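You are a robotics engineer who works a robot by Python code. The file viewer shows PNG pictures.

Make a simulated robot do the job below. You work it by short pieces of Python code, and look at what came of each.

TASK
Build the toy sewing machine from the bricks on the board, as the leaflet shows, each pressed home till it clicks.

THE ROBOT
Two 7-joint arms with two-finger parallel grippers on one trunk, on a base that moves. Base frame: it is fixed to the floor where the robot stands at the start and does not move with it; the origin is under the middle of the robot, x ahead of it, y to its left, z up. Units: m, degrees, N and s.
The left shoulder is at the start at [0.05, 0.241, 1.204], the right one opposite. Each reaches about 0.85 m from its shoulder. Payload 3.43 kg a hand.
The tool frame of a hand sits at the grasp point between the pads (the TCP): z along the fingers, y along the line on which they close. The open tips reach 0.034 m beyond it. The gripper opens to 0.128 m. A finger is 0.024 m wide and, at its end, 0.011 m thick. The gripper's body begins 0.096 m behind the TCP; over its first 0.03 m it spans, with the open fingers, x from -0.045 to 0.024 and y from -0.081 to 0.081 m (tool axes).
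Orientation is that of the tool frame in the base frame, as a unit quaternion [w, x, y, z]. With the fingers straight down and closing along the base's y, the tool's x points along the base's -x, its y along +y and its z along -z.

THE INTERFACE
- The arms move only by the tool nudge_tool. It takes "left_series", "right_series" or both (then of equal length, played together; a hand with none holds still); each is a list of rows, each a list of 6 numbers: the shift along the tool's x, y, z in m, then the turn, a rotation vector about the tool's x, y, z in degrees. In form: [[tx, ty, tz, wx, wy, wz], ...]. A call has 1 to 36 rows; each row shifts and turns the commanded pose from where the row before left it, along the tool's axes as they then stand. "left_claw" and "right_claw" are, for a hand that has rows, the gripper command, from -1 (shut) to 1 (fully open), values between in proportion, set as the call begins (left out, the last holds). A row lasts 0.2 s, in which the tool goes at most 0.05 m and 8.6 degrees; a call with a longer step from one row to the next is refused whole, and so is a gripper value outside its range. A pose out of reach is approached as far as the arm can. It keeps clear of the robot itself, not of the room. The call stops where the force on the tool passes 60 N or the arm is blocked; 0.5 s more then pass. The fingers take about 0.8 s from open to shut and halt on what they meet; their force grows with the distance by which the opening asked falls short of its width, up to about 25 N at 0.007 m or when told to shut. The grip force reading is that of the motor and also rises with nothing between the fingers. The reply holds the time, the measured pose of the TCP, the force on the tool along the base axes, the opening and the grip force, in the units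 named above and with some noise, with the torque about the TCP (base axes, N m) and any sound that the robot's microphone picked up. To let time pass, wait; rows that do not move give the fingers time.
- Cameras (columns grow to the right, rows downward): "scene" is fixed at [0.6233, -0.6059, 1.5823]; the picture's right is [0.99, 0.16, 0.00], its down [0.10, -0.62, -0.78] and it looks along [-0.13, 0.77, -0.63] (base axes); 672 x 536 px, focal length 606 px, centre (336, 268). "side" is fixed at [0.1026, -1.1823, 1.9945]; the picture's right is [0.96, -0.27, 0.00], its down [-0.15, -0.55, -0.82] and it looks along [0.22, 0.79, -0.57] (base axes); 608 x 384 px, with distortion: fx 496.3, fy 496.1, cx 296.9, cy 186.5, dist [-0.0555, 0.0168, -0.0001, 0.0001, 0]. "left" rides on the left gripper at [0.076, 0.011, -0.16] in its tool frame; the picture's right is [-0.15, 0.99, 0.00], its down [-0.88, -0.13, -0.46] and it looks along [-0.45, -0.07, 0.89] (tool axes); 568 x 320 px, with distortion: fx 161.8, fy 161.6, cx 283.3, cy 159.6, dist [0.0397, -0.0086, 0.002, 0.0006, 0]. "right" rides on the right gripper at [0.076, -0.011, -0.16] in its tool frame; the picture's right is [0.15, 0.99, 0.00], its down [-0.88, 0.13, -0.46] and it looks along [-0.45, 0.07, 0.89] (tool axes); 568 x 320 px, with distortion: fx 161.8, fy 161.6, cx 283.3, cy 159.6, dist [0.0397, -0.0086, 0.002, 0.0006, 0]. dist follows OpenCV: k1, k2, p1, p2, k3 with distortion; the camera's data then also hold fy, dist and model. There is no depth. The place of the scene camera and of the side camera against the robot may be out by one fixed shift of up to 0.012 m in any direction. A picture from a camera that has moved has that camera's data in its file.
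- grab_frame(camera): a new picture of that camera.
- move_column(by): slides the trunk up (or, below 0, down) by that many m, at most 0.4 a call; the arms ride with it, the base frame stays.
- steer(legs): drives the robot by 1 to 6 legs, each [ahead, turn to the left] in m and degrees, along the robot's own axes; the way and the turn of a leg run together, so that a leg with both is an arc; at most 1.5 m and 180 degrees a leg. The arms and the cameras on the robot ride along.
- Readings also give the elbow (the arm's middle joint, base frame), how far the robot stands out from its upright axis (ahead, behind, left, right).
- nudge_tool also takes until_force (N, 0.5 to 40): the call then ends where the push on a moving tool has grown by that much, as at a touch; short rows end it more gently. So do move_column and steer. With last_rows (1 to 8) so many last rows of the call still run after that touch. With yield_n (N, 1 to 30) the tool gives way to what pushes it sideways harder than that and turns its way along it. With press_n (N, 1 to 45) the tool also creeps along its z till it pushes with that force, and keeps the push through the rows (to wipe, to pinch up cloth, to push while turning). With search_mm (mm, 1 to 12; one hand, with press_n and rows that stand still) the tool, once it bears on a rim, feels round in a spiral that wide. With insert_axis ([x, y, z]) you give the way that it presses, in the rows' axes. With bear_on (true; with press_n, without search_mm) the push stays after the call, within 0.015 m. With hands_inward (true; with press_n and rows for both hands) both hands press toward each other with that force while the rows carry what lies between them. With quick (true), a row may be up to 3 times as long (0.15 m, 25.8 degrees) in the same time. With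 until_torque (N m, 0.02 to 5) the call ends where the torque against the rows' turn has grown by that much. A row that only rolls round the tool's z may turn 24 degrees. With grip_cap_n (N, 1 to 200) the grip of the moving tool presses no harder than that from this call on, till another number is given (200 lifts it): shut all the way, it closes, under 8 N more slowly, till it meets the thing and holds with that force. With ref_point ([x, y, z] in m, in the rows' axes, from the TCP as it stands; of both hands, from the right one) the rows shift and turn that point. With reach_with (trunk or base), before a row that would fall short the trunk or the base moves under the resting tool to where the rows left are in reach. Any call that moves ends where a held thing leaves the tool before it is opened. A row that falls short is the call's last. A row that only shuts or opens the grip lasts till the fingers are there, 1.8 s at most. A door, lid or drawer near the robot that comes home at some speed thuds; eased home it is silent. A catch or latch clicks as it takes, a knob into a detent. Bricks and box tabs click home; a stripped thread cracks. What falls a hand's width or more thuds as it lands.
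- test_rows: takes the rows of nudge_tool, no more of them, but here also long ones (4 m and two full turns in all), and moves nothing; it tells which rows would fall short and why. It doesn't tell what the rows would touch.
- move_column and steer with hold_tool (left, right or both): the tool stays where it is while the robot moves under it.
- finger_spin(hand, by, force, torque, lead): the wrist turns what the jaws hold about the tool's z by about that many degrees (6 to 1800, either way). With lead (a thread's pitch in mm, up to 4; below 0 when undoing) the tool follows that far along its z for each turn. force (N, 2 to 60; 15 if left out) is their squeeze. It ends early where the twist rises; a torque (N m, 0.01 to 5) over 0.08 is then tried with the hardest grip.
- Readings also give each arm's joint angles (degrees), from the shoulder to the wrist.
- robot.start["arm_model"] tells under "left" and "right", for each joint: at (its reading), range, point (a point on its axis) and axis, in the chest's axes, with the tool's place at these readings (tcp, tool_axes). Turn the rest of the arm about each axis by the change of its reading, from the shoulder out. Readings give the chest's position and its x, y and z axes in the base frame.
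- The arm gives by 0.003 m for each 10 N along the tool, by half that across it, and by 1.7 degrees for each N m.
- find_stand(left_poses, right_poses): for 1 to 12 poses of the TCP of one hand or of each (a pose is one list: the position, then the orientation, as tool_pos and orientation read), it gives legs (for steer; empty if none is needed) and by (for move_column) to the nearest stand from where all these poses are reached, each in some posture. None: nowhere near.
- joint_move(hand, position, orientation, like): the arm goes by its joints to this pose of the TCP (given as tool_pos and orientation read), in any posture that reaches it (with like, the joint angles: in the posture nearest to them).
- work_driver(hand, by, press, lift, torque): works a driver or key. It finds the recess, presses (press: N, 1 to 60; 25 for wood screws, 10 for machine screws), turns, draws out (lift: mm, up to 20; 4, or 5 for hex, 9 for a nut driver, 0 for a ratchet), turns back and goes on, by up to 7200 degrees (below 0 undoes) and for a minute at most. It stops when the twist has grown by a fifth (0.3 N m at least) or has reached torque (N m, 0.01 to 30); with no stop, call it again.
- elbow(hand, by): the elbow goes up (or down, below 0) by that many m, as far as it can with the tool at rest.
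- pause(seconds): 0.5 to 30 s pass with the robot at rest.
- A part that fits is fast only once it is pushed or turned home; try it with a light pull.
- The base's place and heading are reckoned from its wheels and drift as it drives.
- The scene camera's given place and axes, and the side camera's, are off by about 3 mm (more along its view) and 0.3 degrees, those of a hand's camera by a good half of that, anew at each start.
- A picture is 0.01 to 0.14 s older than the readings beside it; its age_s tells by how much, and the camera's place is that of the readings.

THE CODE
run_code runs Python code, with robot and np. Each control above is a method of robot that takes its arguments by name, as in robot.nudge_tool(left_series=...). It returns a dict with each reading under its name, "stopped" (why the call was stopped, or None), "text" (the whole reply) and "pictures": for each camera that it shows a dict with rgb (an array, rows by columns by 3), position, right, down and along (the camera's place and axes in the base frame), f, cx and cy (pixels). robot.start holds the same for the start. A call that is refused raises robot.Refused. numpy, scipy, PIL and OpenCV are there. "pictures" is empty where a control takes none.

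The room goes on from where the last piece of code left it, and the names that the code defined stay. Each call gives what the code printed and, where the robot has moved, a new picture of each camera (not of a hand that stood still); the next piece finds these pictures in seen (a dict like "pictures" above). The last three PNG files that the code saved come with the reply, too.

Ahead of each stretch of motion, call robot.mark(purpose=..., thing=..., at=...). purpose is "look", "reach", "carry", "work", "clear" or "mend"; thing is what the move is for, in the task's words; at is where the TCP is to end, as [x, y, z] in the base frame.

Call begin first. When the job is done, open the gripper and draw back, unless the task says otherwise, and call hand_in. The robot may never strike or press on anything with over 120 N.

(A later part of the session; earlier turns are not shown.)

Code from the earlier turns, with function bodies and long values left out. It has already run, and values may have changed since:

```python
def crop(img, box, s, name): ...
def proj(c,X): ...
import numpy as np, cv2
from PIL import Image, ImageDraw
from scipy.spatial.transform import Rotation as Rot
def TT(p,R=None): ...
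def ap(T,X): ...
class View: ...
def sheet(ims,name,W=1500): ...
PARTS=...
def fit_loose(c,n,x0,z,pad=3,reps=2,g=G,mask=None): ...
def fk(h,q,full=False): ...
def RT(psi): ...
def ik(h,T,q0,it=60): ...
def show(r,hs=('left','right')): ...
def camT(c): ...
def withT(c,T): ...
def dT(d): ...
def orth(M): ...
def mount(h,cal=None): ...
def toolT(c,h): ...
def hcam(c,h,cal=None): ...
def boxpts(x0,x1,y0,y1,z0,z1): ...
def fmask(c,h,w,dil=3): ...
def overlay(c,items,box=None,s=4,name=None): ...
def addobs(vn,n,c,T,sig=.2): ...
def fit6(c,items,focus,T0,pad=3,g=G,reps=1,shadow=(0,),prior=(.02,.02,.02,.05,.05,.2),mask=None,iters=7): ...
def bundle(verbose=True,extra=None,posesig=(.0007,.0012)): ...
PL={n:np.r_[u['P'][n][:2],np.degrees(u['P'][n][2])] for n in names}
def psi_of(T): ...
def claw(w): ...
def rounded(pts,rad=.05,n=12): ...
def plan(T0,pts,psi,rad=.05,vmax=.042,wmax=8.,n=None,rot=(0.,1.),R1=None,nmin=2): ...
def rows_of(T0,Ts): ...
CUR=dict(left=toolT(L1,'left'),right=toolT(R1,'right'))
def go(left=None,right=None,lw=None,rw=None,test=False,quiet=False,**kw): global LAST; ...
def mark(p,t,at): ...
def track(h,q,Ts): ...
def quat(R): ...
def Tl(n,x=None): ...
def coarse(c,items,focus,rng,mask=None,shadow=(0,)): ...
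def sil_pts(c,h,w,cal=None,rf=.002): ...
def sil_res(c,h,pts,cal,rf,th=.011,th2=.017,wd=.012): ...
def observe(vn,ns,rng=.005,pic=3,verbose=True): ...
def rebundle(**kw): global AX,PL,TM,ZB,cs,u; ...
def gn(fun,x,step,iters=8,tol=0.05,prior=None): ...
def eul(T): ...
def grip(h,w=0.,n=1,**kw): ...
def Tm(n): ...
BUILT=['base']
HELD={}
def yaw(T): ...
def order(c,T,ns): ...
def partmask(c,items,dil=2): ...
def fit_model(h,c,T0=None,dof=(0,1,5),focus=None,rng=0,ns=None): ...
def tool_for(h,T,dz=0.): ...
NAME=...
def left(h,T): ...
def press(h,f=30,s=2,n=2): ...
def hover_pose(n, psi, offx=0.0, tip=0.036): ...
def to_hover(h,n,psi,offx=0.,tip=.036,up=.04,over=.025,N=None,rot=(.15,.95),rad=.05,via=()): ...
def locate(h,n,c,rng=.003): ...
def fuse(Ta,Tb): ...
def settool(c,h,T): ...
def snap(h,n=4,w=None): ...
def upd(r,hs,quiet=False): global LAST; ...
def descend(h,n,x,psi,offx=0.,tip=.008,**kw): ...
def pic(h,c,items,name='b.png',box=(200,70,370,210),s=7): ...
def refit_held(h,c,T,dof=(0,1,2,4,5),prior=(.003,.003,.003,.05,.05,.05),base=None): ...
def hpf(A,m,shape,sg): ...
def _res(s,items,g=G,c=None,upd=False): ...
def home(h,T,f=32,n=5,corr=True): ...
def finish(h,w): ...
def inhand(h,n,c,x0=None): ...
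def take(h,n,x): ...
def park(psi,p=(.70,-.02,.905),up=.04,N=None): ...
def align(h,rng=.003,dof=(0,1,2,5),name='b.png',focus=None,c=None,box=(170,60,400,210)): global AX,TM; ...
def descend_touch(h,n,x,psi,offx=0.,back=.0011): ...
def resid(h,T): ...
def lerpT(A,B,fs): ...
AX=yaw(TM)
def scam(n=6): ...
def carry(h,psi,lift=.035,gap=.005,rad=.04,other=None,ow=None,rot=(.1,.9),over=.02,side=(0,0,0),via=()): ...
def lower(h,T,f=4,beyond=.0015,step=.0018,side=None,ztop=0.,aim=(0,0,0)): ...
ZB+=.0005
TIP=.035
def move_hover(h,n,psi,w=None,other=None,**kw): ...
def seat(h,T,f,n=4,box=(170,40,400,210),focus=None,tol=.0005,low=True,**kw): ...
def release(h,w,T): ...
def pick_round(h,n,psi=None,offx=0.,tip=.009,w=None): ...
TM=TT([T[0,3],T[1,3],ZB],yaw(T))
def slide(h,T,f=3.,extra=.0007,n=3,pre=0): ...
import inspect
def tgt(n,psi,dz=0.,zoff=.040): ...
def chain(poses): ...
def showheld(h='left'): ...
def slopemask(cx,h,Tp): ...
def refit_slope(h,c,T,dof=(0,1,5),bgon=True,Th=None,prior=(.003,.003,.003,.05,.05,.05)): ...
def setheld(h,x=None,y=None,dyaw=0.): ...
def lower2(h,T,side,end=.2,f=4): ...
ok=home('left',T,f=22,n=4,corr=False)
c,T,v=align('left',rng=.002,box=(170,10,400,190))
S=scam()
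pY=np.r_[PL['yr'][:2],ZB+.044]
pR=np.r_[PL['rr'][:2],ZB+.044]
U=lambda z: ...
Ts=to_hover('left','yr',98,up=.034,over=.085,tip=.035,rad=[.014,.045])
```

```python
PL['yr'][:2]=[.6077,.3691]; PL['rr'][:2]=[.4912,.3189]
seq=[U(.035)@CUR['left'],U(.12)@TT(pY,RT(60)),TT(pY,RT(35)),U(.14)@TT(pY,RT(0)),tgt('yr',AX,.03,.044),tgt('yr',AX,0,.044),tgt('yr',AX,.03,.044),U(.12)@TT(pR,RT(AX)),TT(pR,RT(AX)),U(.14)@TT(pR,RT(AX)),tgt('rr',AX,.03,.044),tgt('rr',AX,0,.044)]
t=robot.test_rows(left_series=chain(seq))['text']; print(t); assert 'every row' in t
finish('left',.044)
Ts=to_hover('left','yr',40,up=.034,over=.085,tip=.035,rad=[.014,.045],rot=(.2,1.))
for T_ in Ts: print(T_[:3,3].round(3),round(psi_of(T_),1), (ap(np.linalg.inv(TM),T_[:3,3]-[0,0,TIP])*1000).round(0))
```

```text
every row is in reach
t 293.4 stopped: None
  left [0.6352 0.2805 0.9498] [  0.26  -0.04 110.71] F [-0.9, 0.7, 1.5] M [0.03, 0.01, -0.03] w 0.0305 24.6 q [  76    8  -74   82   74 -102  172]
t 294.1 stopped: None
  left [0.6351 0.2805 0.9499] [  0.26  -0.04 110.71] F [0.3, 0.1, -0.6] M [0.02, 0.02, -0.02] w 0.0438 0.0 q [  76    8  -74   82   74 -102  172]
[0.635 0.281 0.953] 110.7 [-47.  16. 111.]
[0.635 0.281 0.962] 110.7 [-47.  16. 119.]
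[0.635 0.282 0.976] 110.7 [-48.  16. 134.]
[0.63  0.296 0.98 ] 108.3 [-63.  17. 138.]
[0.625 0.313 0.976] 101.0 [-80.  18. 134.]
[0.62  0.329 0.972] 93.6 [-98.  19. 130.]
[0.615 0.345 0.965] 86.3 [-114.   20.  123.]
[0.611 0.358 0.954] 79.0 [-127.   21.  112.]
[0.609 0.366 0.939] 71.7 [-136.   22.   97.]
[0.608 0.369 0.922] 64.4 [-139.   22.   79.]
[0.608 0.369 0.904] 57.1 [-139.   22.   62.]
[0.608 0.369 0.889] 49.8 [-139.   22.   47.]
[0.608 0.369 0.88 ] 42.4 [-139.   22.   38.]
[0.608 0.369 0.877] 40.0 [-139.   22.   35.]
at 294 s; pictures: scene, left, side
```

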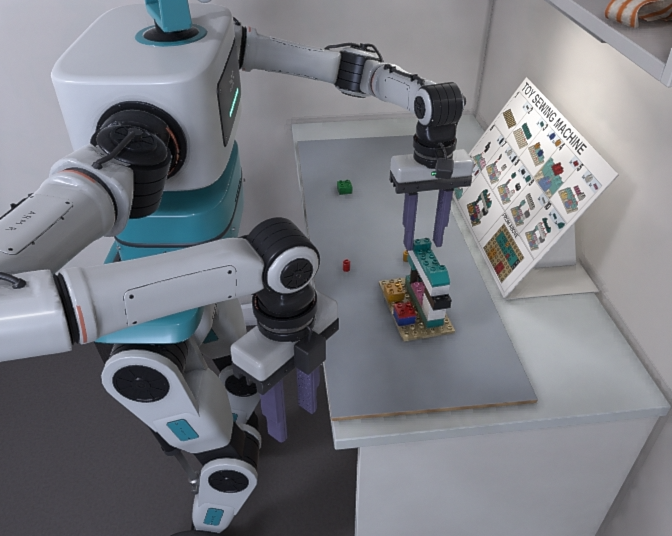

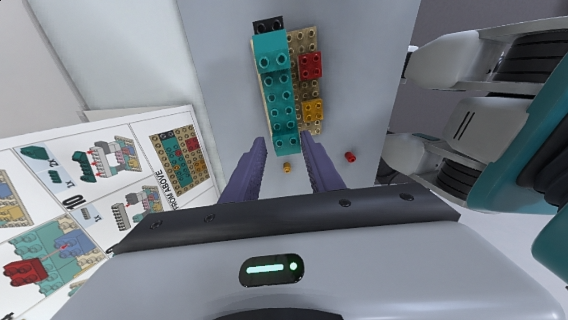

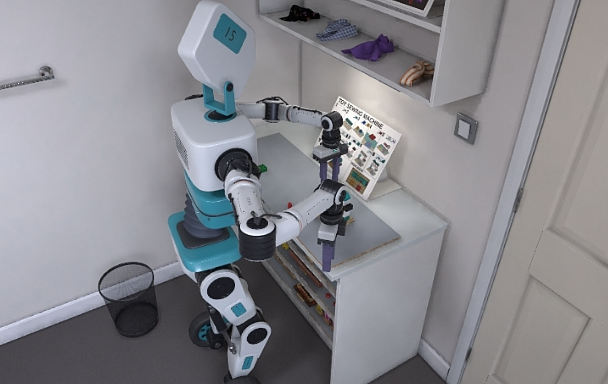

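```python
c=snap('left',6)
def fit_free(h,c,T0,dof=(0,1,2,5),which=None,prior=(.005,.005,.005,.1,.1,.1),rng=.006):
    cc=hcam(c,h); ns=order(cc,T0,BUILT); T=T0.copy()
    if rng:
        d=coarse(cc,[(PARTS[k],T@Tm(k)) for k in ns],list(range(len(ns))),rng); T=TT([d[0],d[1],0])@T
    st=np.array([.0004,.0004,.0006,.01,.01,.006])[list(dof)]
    for rep in range(3):
        def mk(x): d=np.zeros(6); d[list(dof)]=x; return [(PARTS[k],T@dT(d)@Tm(k)) for k in ns]
        v=View(cc,mk(np.zeros(len(dof))),list(range(len(ns))),pad=2)
        x,sd=gn(lambda x,up:v.res(mk(x),upd=up),np.zeros(len(dof)),st,iters=5,prior=np.array(prior)[list(dof)]); d=np.zeros(6); d[list(dof)]=x; T=T@dT(d)
    print('model',T[:3,3].round(4),Rot.from_matrix(T[:3,:3]).as_euler('xyz',degrees=True).round(2),'rms',round(v.rms,1)); return T,v
def fit_part(h,c,T,n,dof=(2,),cc=None):
    cc=hcam(c,h) if cc is None else cc; ns=order(cc,T,BUILT); i=ns.index(n); D=np.eye(4); st=np.array([.0004,.0004,.0006,.02,.02,.01])[list(dof)]
    for rep in range(2):
        def mk(x): d=np.zeros(6); d[list(dof)]=x; return [(PARTS[k],T@Tm(k)@(D@dT(d) if k==n else np.eye(4))) for k in ns]
        v=View(cc,mk(np.zeros(len(dof))),[i],pad=2)
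        x,sd=gn(lambda x,up:v.res(mk(x),upd=up),np.zeros(len(dof)),st,iters=5,prior=np.array([.003,.003,.003,.05,.05,.05])[list(dof)]); d=np.zeros(6); d[list(dof)]=x; D=D@dT(d)
    print(n,'off',(D[:3,3]*1000).round(2),'sd',(sd*1000).round(2),'rms',round(v.rms,1)); return D,v
print('before',TM[:3,3].round(4),round(AX,2))
T,v=fit_free('left',c,TM); T6,v6=fit_free('left',c,T,dof=(0,1,2,3,4,5),rng=0)
for n in ('slA','slB','tealp'): fit_part('left',c,T6,n)
pic('left',c,[(PARTS[k],T@Tm(k)) for k in order(hcam(c,'left'),T,BUILT)],'b.png',(170,10,400,190),6)
S=scam(); crop(S['rgb'],(370,220,470,350),8,'a.png')
```

```text
before [0.6366 0.2312 0.8073] -69.19
model [0.633  0.2299 0.8066] [  0.     0.   -68.15] rms 10.2
model [0.6333 0.23   0.8068] [  0.21  -0.03 -68.16] rms 10.1
slA off [0.  0.  0.1] sd [0.1] rms 7.2
slB off [0.   0.   1.47] sd [0.11] rms 7.8
tealp off [ 0.    0.   -0.11] sd [0.13] rms 9.0
at 294 s; pictures: b.png, a.png
```

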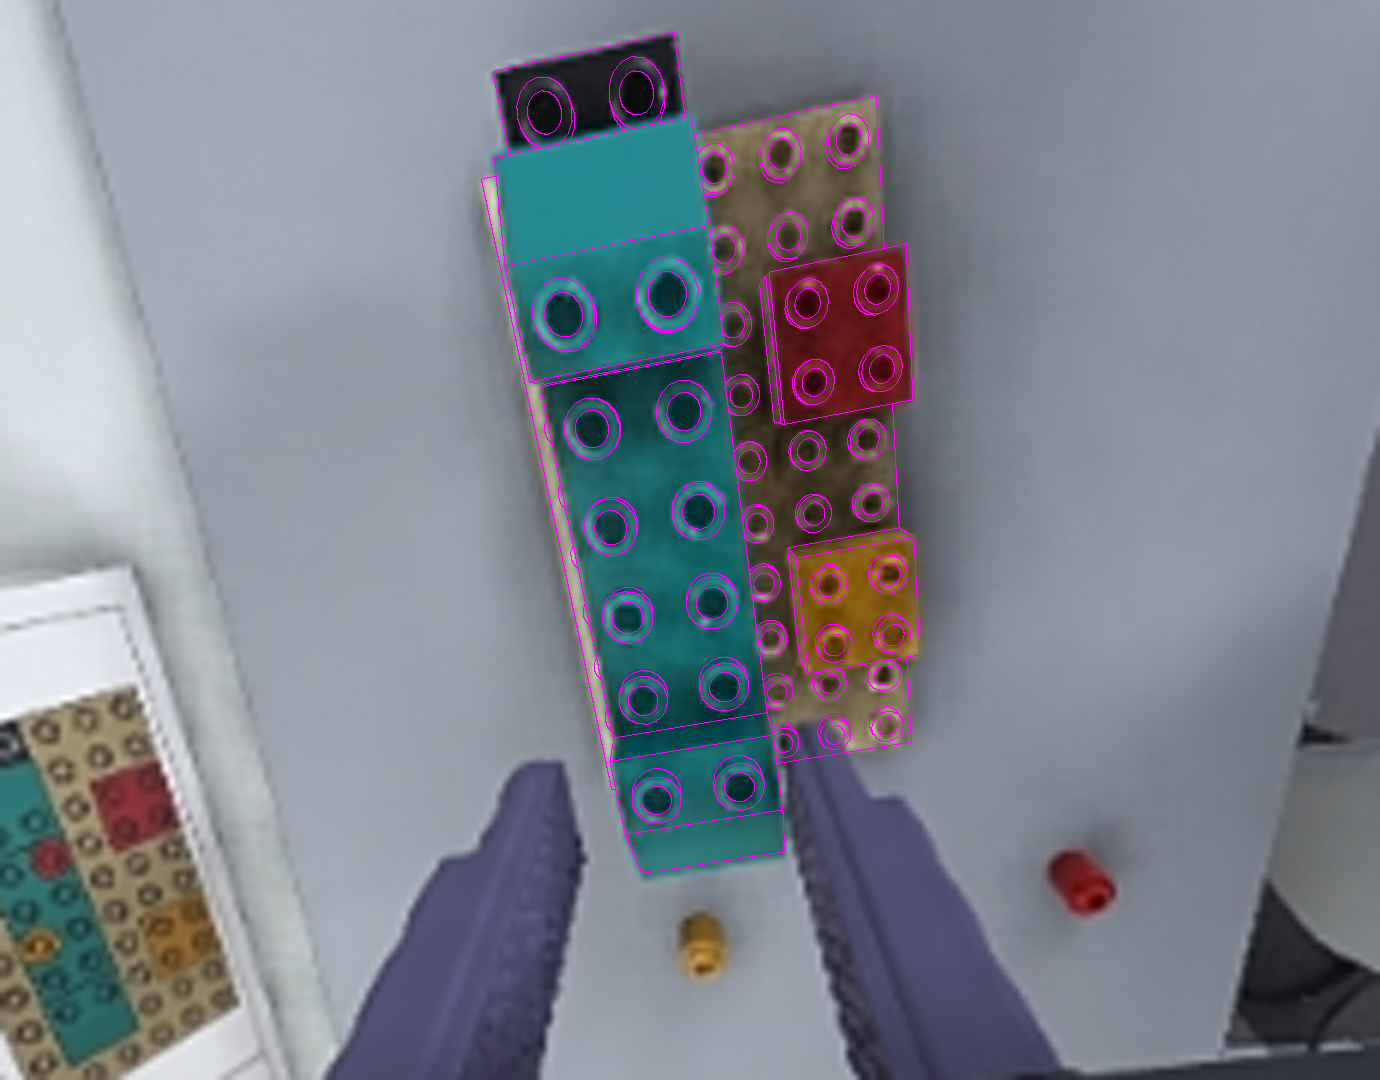

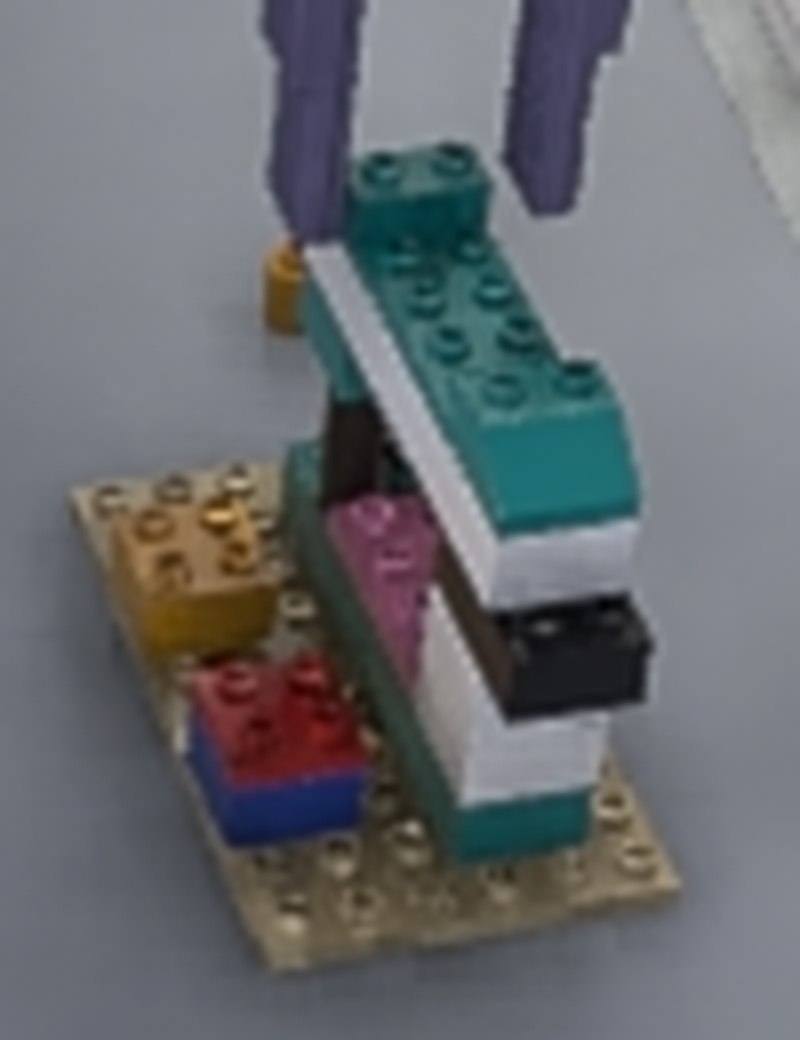

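```python
TM=T.copy(); TM[2,3]=ZB; AX=yaw(TM)
p0=CUR['left'][:3,3]; ctr=(TM@Tm('slA'))[:3,3]; sh=CUR['left'][:3,1]*np.dot(ctr-p0,CUR['left'][:3,1]); print(sh.round(4))
p=hover_pose('yr',40,0.,.035)
Ts=plan(CUR['left'],[p0+sh+[0,0,.034],p+[0,0,.085],p],40,rad=[.014,.045],rot=(.22,1.))
assert 'every row' in go(test=True,left=Ts)
mark('reach',NAME['yr'],p); go(left=Ts)
c=snap('left'); x,v=locate('left','yr',c,rng=.004); sheet([v.pic(8)],'a.png')
S=scam(); crop(S['rgb'],(370,200,470,350),7,'b.png')
```

```text
[-0.0043 -0.0016  0.    ]
14 rows: every row is in reach
t 297.2 stopped: None
  left [0.6086 0.3684 0.878 ] [ 0.19  0.14 40.  ] F [0.3, 0.6, -0.4] M [-0.02, -0.01, 0.01] w 0.0438 0.0 q [ 70  25 -81  95  72 -92  98]
located yr [0.6087 0.3693 0.    ] vs [ 1.   0.2 -0. ] rms 9.1
at 297 s; pictures: scene, left, side, a.png, b.png
```

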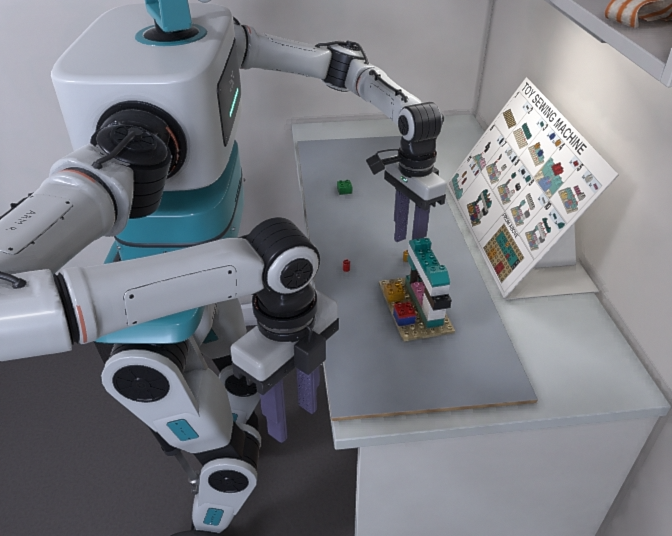

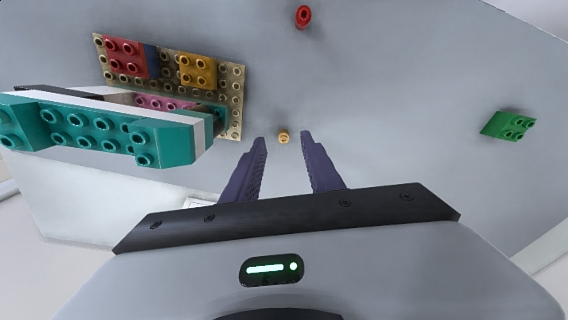

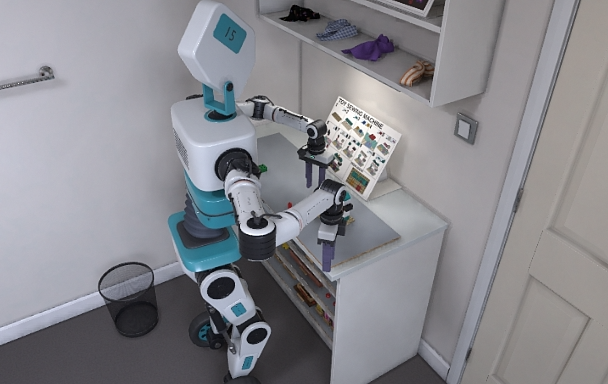

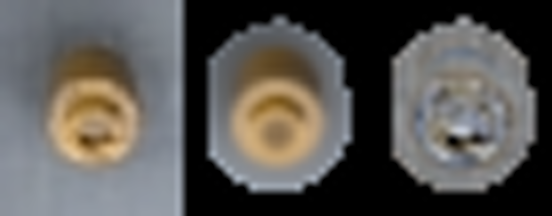

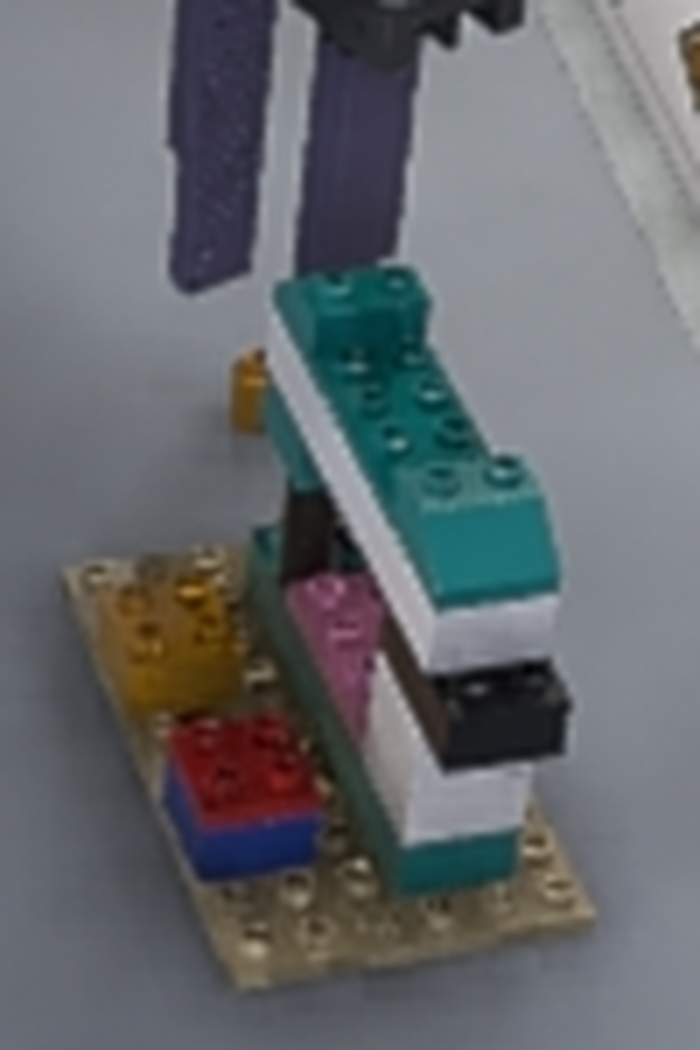

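```python
c=pick_round('left','yr',psi=38,tip=.0095,w=.028); showheld()
```

```text
located yr [0.6087 0.3693 0.    ] vs [ 1.   0.2 -0. ] rms 8.7
t 298.3 stopped: None
  left [0.608  0.3691 0.8514] [ 0.04 -0.23 38.15] F [0.3, -0.2, -0.4] M [-0.01, -0.01, 0.02] w 0.0276 0.0 q [ 68  25 -82  94  70 -90  96]
  aim [0.6087 0.3693 0.8518]
located yr [0.609  0.3692 0.    ] vs [ 1.3  0.1 -0. ] rms 11.7
t 298.8 stopped: None
  left [0.6089 0.3689 0.8505] [-0.04 -0.15 37.6 ] F [0.2, -0.3, 0.5] M [-0.03, 0.02, 0.0] w 0.0145 25.1 q [ 68  25 -82  94  70 -90  96]
in hand yr [ 2.07 -0.09 43.16] yaw seen 0 rms 7.5
  before closing [-0.65 -0.62 44.13]
held now [ 2.07 -0.1  43.16] [ 0.04  0.15 -0.2 ]
at 299 s; pictures: scene, left, side, a.png
```

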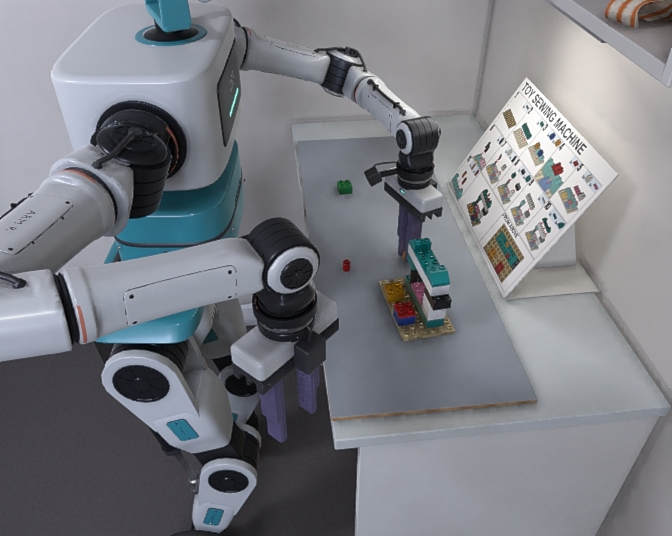

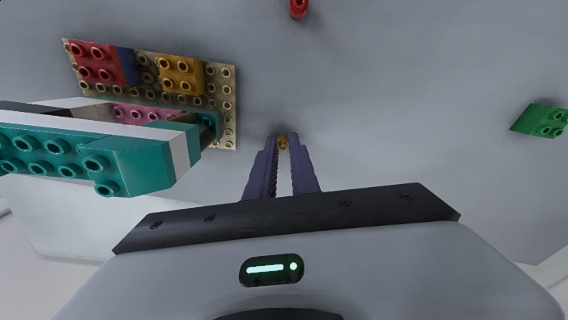

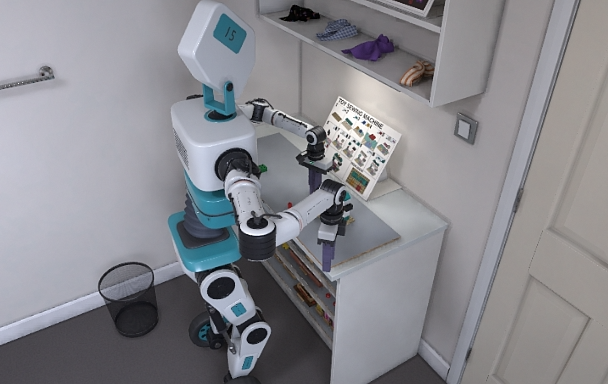

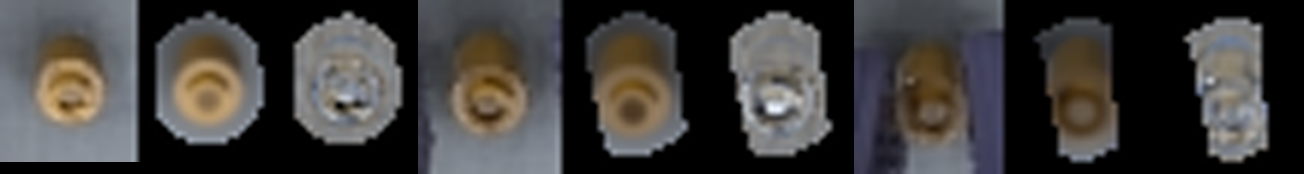

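```python
c=snap('left',10); Th=HELD['left'][1]
ims=[]
for xx in (-.0001,.001,.0021):
    T_=Th.copy(); T_[0,3]=xx
    overlay(hcam(c,'left'),[(PARTS['yr'],c['tool']@T_)],(270,124,296,158),16,'t.png'); ims.append(np.array(Image.open('t.png').convert('RGB')))
im=np.clip((c['f32'][124:158,270:296]/255)**.7*330,0,255).astype(np.uint8)
ims.append(np.array(Image.fromarray(im).resize((26*16,34*16),Image.LANCZOS)))
Image.fromarray(np.hstack(ims)).save('a.png')
import os; os.remove('t.png')
for x0_ in (-.001,0,.001,.002):
    B=Th.copy(); B[0,3]=x0_; refit_held('left',c,TM,dof=(0,1),base=B)
refit_held('left',c,TM,dof=(0,1,4),base=Th);
```

```text
held [ 1.78 -0.43 43.15] rot [ 0.04  0.15 -0.2 ] sd [0.12 0.11] 8.2
held [ 2.08 -0.15 43.15] rot [ 0.04  0.15 -0.2 ] sd [0.1 0.1] 8.0
held [ 2.07 -0.15 43.16] rot [ 0.04  0.15 -0.2 ] sd [0.1 0.1] 8.0
held [ 2.08 -0.1  43.16] rot [ 0.04  0.15 -0.2 ] sd [0.1 0.1] 8.0
held [ 0.66 -0.16 43.16] rot [ 0.04 -3.52 -0.2 ] sd [ 0.33  0.1  14.64] 7.9
at 299 s; pictures: a.png
```

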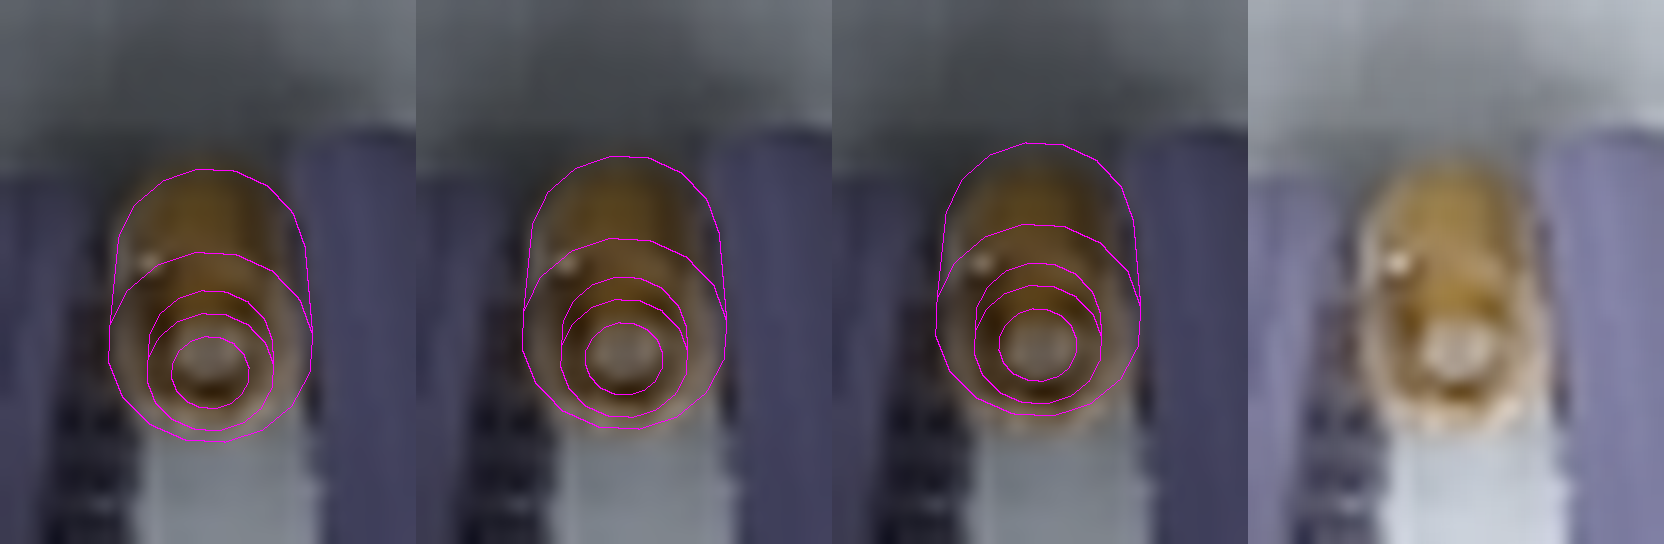

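```python
setheld('left',x=.0003)
r=carry('left',AX,lift=.142,gap=.007,over=.022,rad=[.04,.016],rot=(.08,.85))
c,T,v=align('left',rng=.005,box=(170,30,400,210))
Th4,v4=refit_held('left',c,T,dof=(0,1))
def look_round(c,xs,name='a.png',h='left'):
    n,Th,a=HELD[h]; ims=[]; u=proj(hcam(c,h),np.array([ap(c['tool']@Th,[0,0,.011])]))[0]; b=(int(u[0])-13,int(u[1])-17,int(u[0])+13,int(u[1])+17)
    for xx in xs:
        T_=Th.copy(); T_[0,3]=xx
        overlay(hcam(c,h),[(PARTS[n],c['tool']@T_)],b,16,name); ims.append(np.array(Image.open(name).convert('RGB')))
    im=np.clip((c['f32'][b[1]:b[3],b[0]:b[2]]/255)**.7*300,0,255).astype(np.uint8)
    ims.append(np.array(Image.fromarray(im).resize((26*16,34*16),Image.LANCZOS))); Image.fromarray(np.hstack(ims)).save(name)
look_round(c,(-.0005,.0003,.0011))
```

```text
held now [ 0.3  -0.1  43.16] [ 0.04  0.15 -0.2 ]
20 rows: every row is in reach
t 303.1 stopped: None
  left [0.6526 0.247  0.972 ] [ -0.04  -0.31 -67.75] F [0.9, 0.0, -0.4] M [0.01, -0.01, 0.0] w 0.0145 24.8 q [ 84   2 -81  74  82 -97  -6]
  aim [0.6525 0.2461 0.9709] -68.15
model vs last [ 1.13  1.1  -0.01] yaw -0.0 sd [0.03 0.04 0.11 0.64] rms 9.0
 left to go (tool axes, mm) [-1.81  0.65 12.79] turn [0.01 0.16 0.4 ]
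held [ 0.36  0.16 43.16] rot [ 0.04  0.15 -0.2 ] sd [0.09 0.13] 10.2
at 303 s; pictures: scene, left, side, b.png, a.png
```

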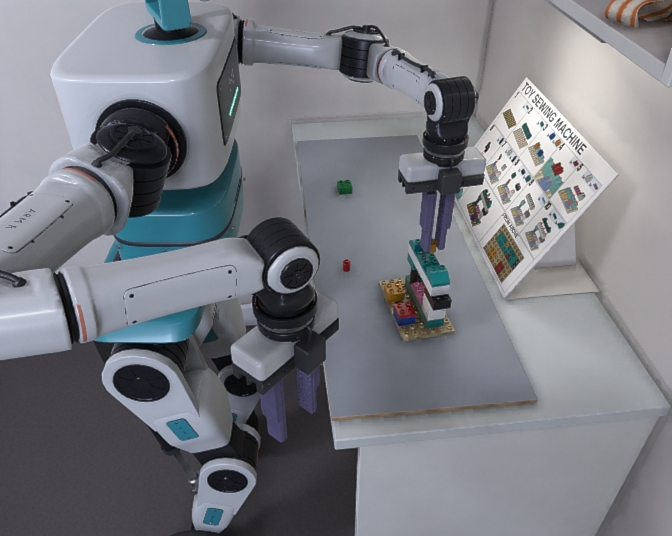

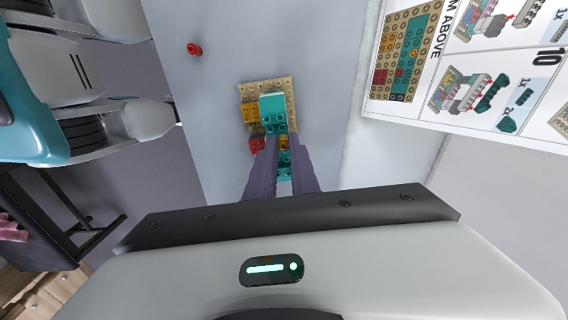

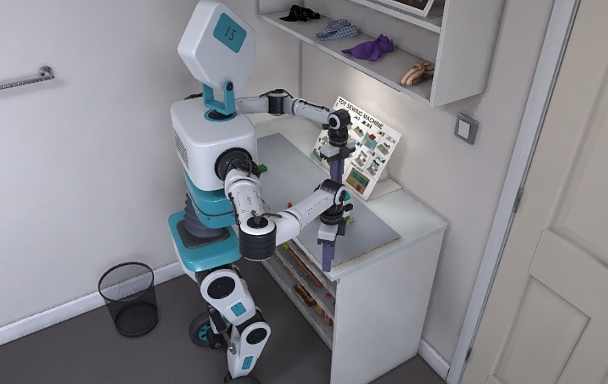

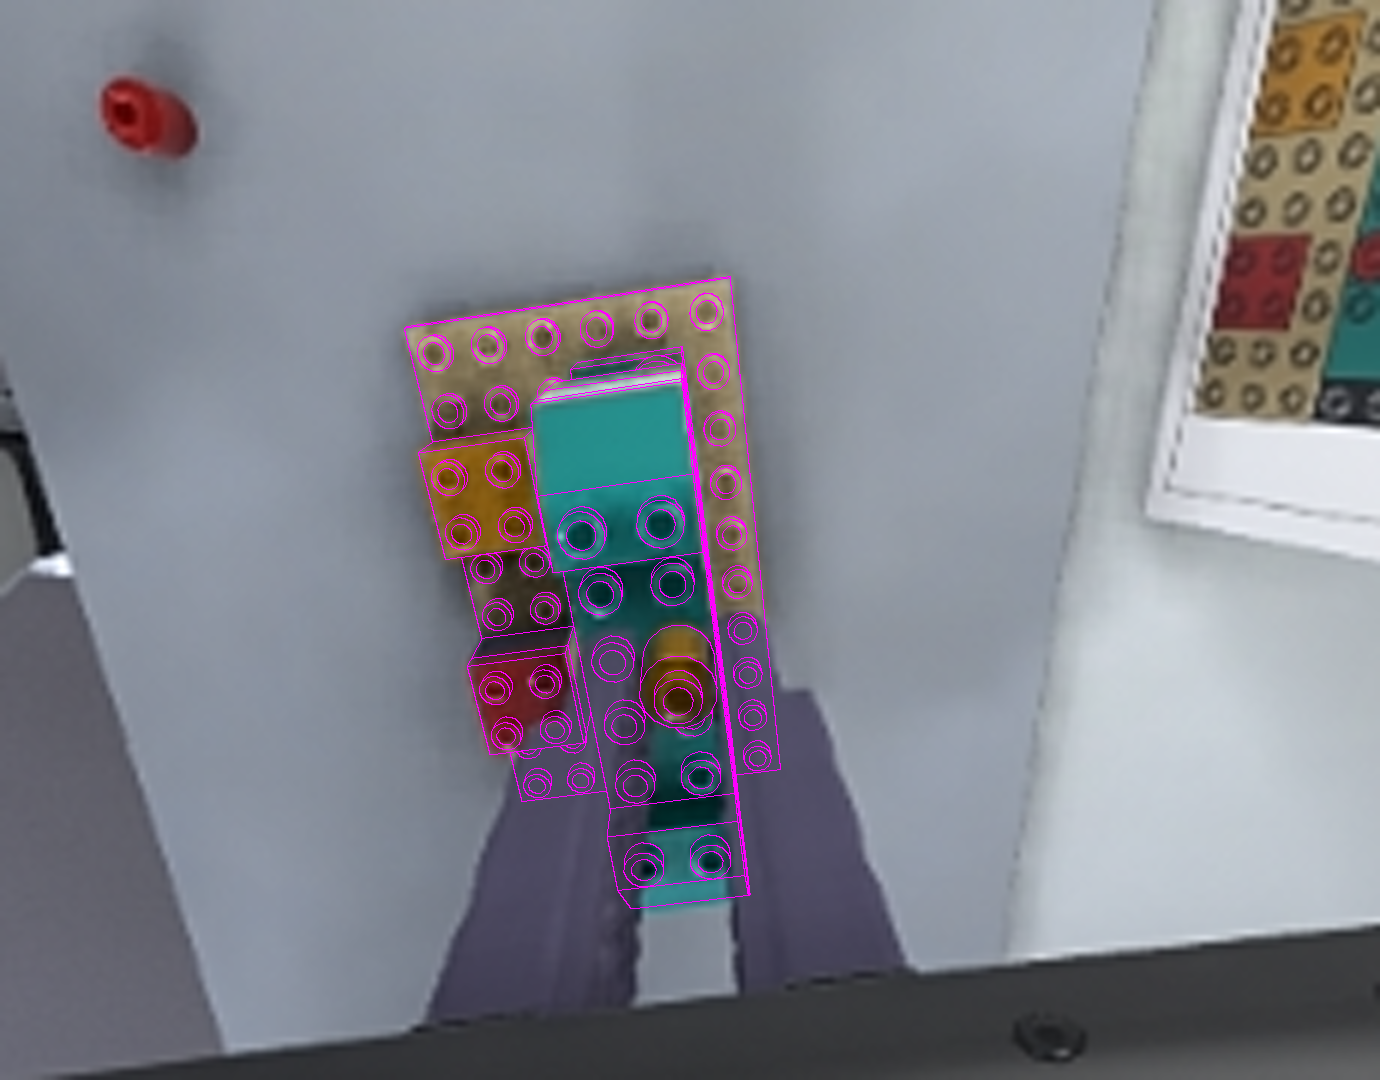

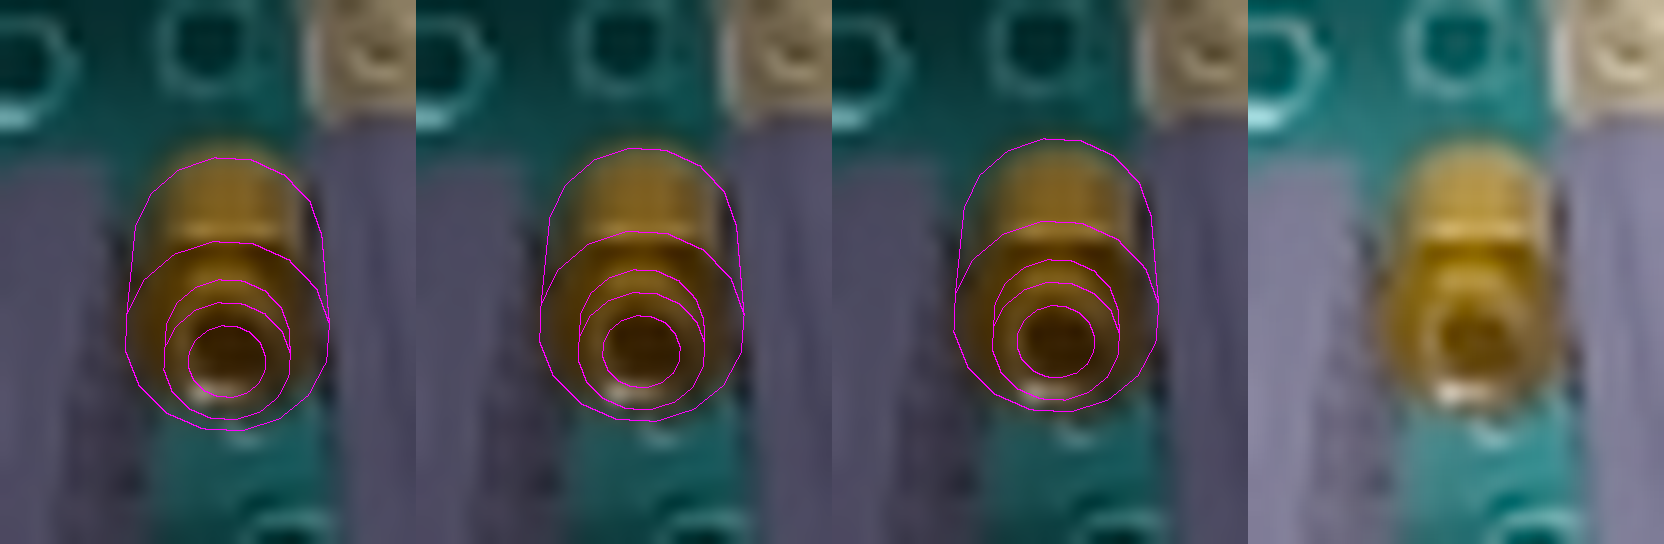

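```python
setheld('left',x=.00036,y=-.00003)
ok,c,T=seat('left',T,15,n=4,box=(170,30,400,210)); print(ok)
S=scam(); crop(S['rgb'],(370,210,470,350),7,'a.png')
```

```text
held now [ 0.36 -0.03 43.16] [ 0.04  0.15 -0.2 ]
t 305.3 stopped: stopped in row 8 (left hand): the force on the tool changed by as much as was asked; the c
  left [0.6534 0.2453 0.9615] [ -0.12  -0.25 -68.21] F [-0.1, -0.3, -1.5] M [0.02, -0.02, -0.05] w 0.0145 24.4 q [ 83   1 -81  73  81 -96  -7]
model vs last [-0.19 -0.69  0.44] yaw 0.05 sd [0.03 0.04 0.11 0.61] rms 9.0
 left to go (tool axes, mm) [ 0.14 -0.16  1.83] turn [-0.08  0.1  -0.11]
t 306.2 stopped: None
  left [0.6532 0.2453 0.96  ] [  0.2   -0.41 -68.24] F [-1.5, 2.5, 16.4] M [0.08, 0.09, 0.01] w 0.0145 25.3 q [ 83   1 -82  73  80 -95  -7]
 >> ['heard: click']
model vs last [-0.01  0.04  0.35] yaw -0.12 sd [0.03 0.04 0.1  0.6 ] rms 9.4
 left to go (tool axes, mm) [0.04 0.07 0.36] turn [ 0.24  0.27 -0.03]
True
at 306 s; pictures: scene, left, side, b.png, a.png
```

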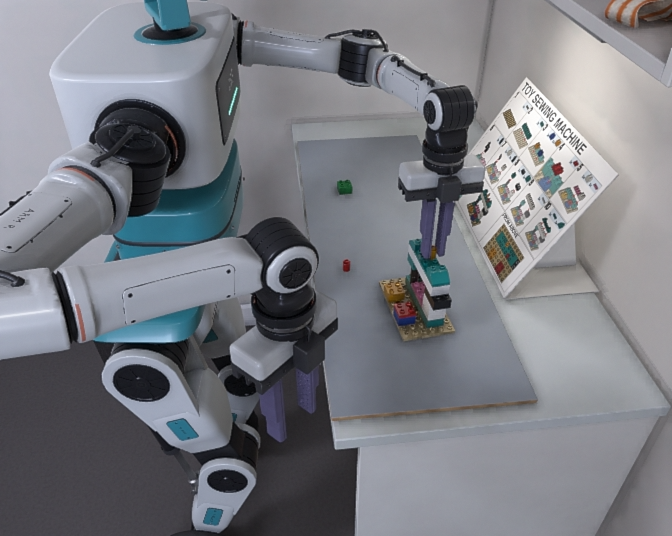

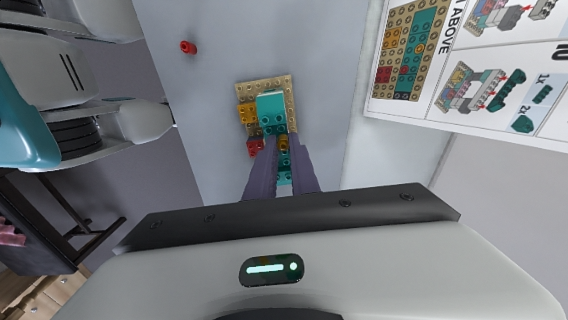

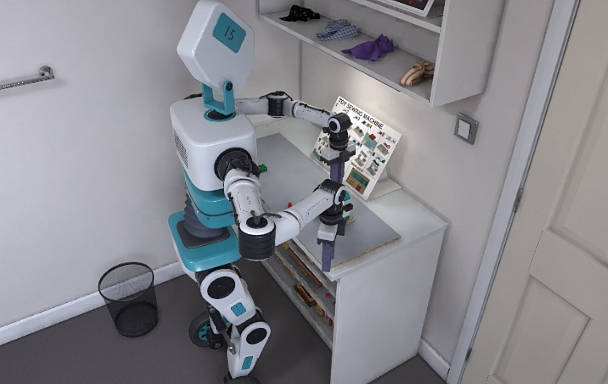

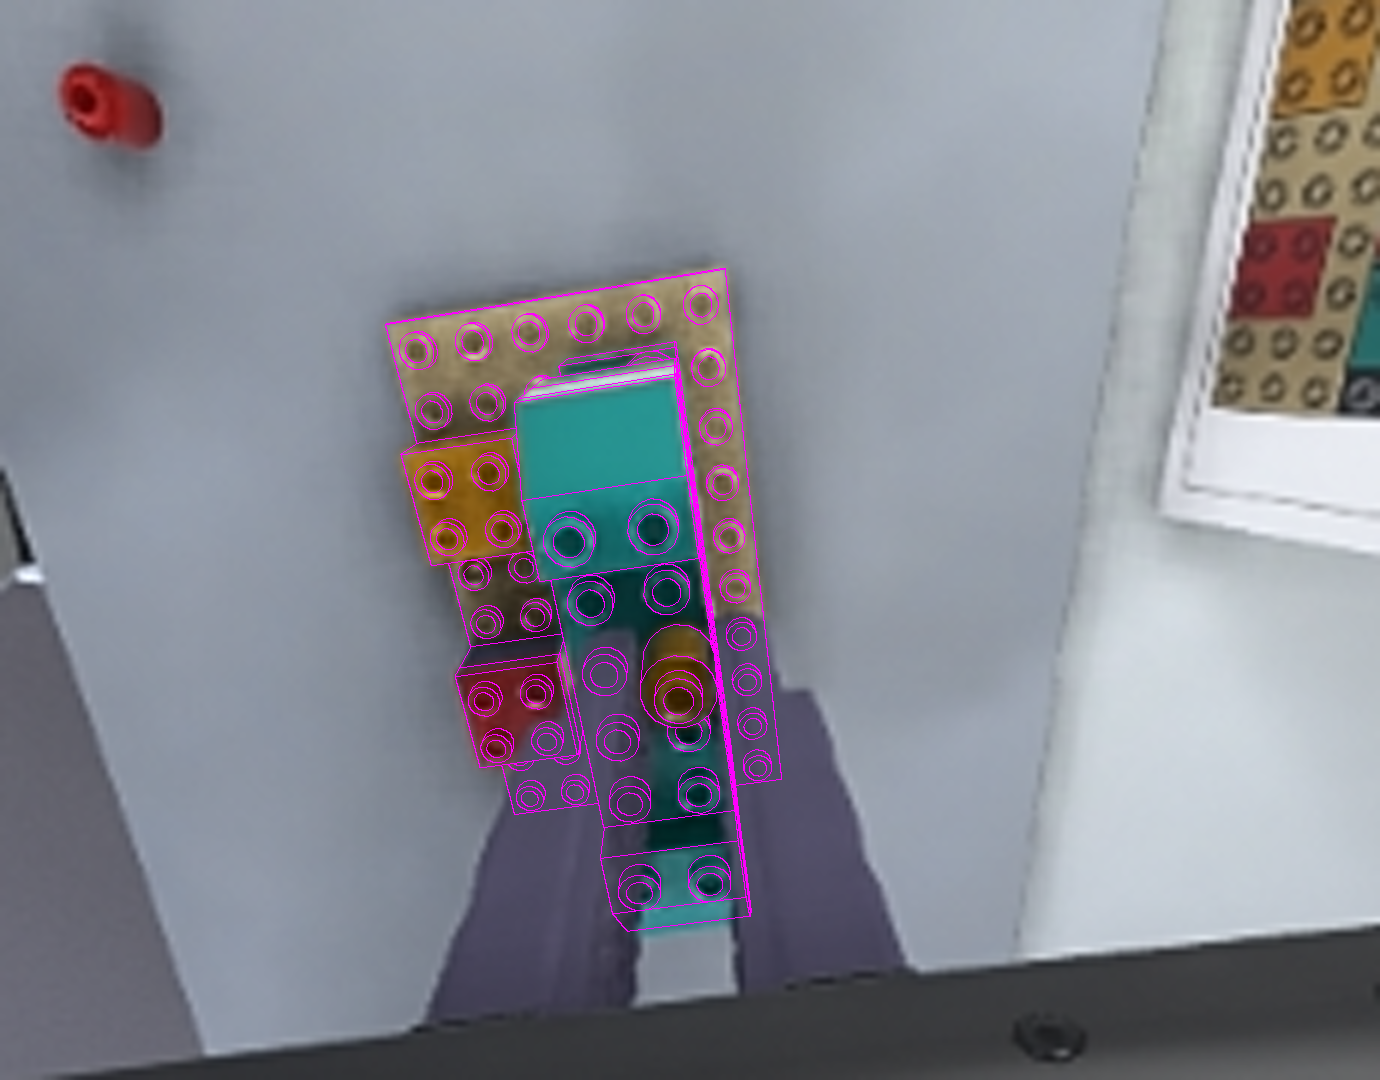

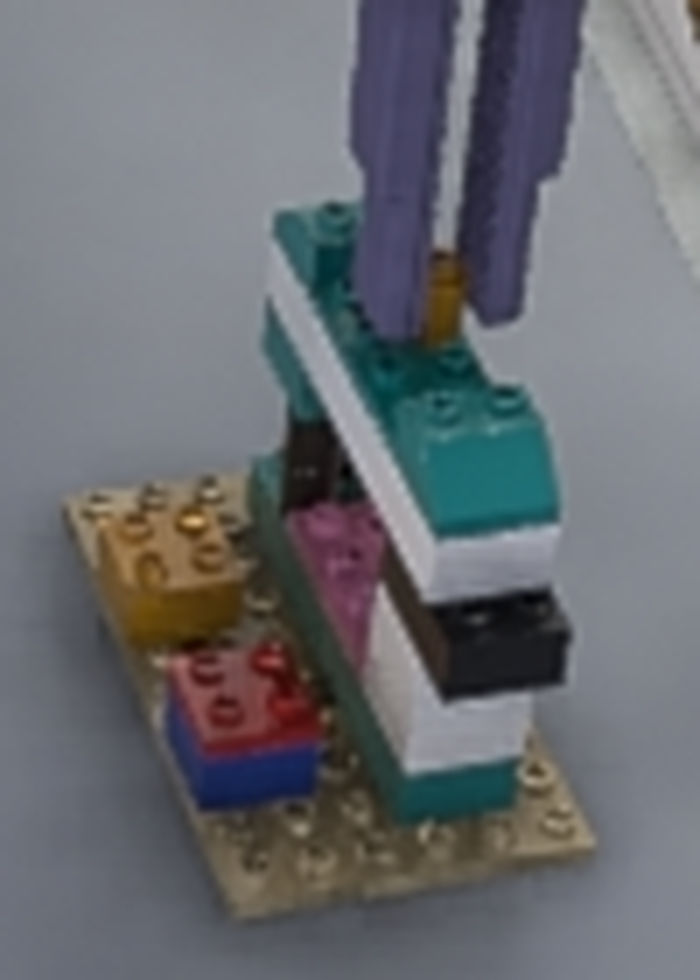

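```python
finish('left',.028)
c=snap('left'); T,v=fit_free('left',c,TM); TM=T.copy(); TM[2,3]=ZB; AX=yaw(TM)
d=ap(np.linalg.inv(CUR['left']),(T@Tm('yr'))[:3,3]); print('yr in the open fingers',(d*1000).round(1)); assert abs(d[1])<.0055
Ts=to_hover('left','rr',AX,offx=-.0058,up=.04,over=.07,tip=.035,rad=[.016,.06])
for T_ in Ts: print(T_[:3,3].round(3),round(psi_of(T_),1), (ap(np.linalg.inv(TM),T_[:3,3]-[0,0,TIP])*1000).round(0))
move_hover('left','rr',AX,offx=-.0058,up=.04,over=.07,tip=.035,rad=[.016,.06])
c=snap('left'); x,v=locate('left','rr',c,rng=.004); sheet([v.pic(8)],'a.png')
```

```text
t 307.0 stopped: None
  left [0.6528 0.2451 0.9601] [  0.2   -0.41 -68.23] F [0.9, 0.7, 1.7] M [0.04, -0.03, 0.01] w 0.0145 24.9 q [ 83   2 -81  74  80 -96  -7]
t 307.6 stopped: None
  left [0.6525 0.2453 0.9608] [  0.18  -0.37 -68.17] F [0.0, 0.1, 0.4] M [-0.03, 0.02, 0.02] w 0.0282 0.0 q [ 83   2 -81  74  80 -96  -7]
model [0.6332 0.2294 0.8086] [  0.     0.   -68.12] rms 10.0
yr in the open fingers [ 0.7  0.  43.4]
[0.652 0.245 0.967] -68.2 [ -8.  24. 125.]
[0.652 0.245 0.987] -68.2 [ -8.  24. 145.]
[0.629 0.257 0.993] -68.2 [-27.   6. 151.]
[0.594 0.273 0.982] -68.2 [-55. -20. 139.]
[0.56 0.29 0.97] -68.2 [-84. -45. 128.]
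[0.526 0.306 0.958] -68.1 [-112.  -71.  116.]
[0.497 0.32  0.935] -68.1 [-135.  -92.   93.]
[0.489 0.324 0.904] -68.1 [-142.  -98.   61.]
[0.489 0.324 0.884] -68.1 [-142.  -98.   42.]
[0.489 0.324 0.877] -68.1 [-142.  -98.   35.]
10 rows: every row is in reach
t 310.0 stopped: None
  left [0.4878 0.3254 0.8781] [ -0.19   0.18 -68.33] F [-0.1, 0.6, 0.6] M [0.01, 0.01, 0.02] w 0.0282 0.1 q [ 70  26 -88 119  71 -93  14]
  aim [0.489  0.3243 0.8773]
located rr [0.4908 0.3181 0.    ] vs [-0.4 -0.8 -0. ] rms 9.8
at 310 s; pictures: scene, left, side, a.png
```

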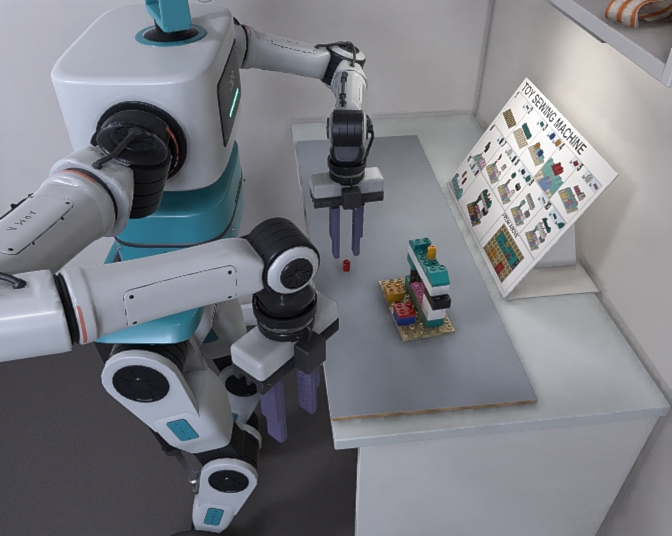

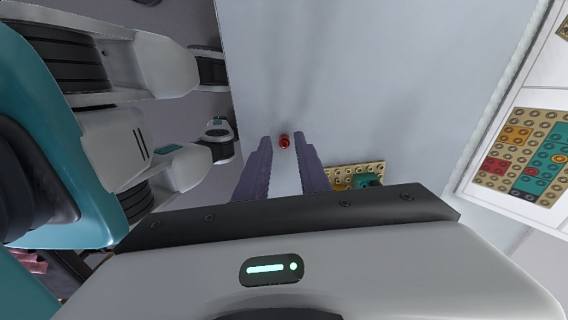

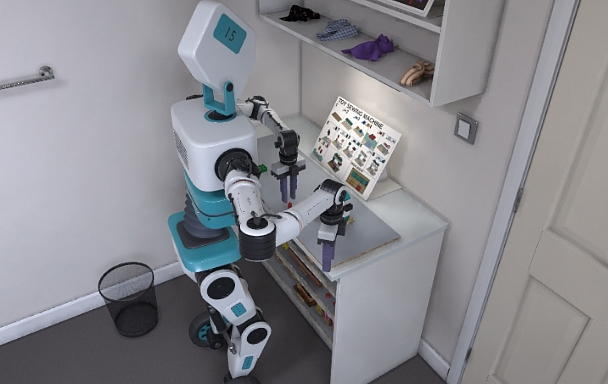

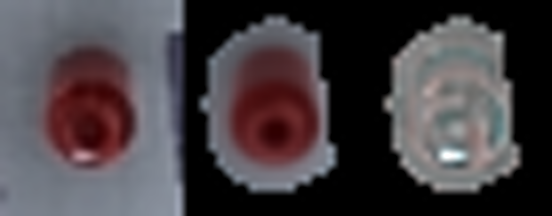

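```python
c=pick_round('left','rr',psi=AX,offx=-.006,tip=.009); showheld()
xx=HELD['left'][1][0,3]; c=snap('left',8); look_round(c,(xx-.0008,xx,xx+.0008),'b.png')
```

```text
located rr [0.4908 0.3181 0.    ] vs [-0.4 -0.8 -0. ] rms 9.2
t 311.3 stopped: None
  left [0.4904 0.3237 0.8509] [ -0.1    0.16 -68.22] F [0.5, -0.4, -0.5] M [-0.01, 0.0, -0.01] w 0.0282 0.1 q [ 68  26 -90 117  68 -90  13]
  aim [0.4886 0.3237 0.8513]
located rr [0.4909 0.3187 0.    ] vs [-0.3 -0.2 -0. ] rms 8.9
t 312.0 stopped: None
  left [0.4905 0.3241 0.8509] [ -0.15   0.16 -67.98] F [-0.2, 0.6, -0.2] M [0.01, 0.02, -0.01] w 0.014 24.4 q [ 68  26 -90 117  68 -90  14]
in hand rr [-5.07 -0.   43.56] yaw seen 0 rms 7.8
  before closing [-5.02 -1.33 43.6 ]
held now [-5.04 -0.07 43.56] [-0.16 -0.15 89.8 ]
at 312 s; pictures: scene, left, side, a.png, b.png
```

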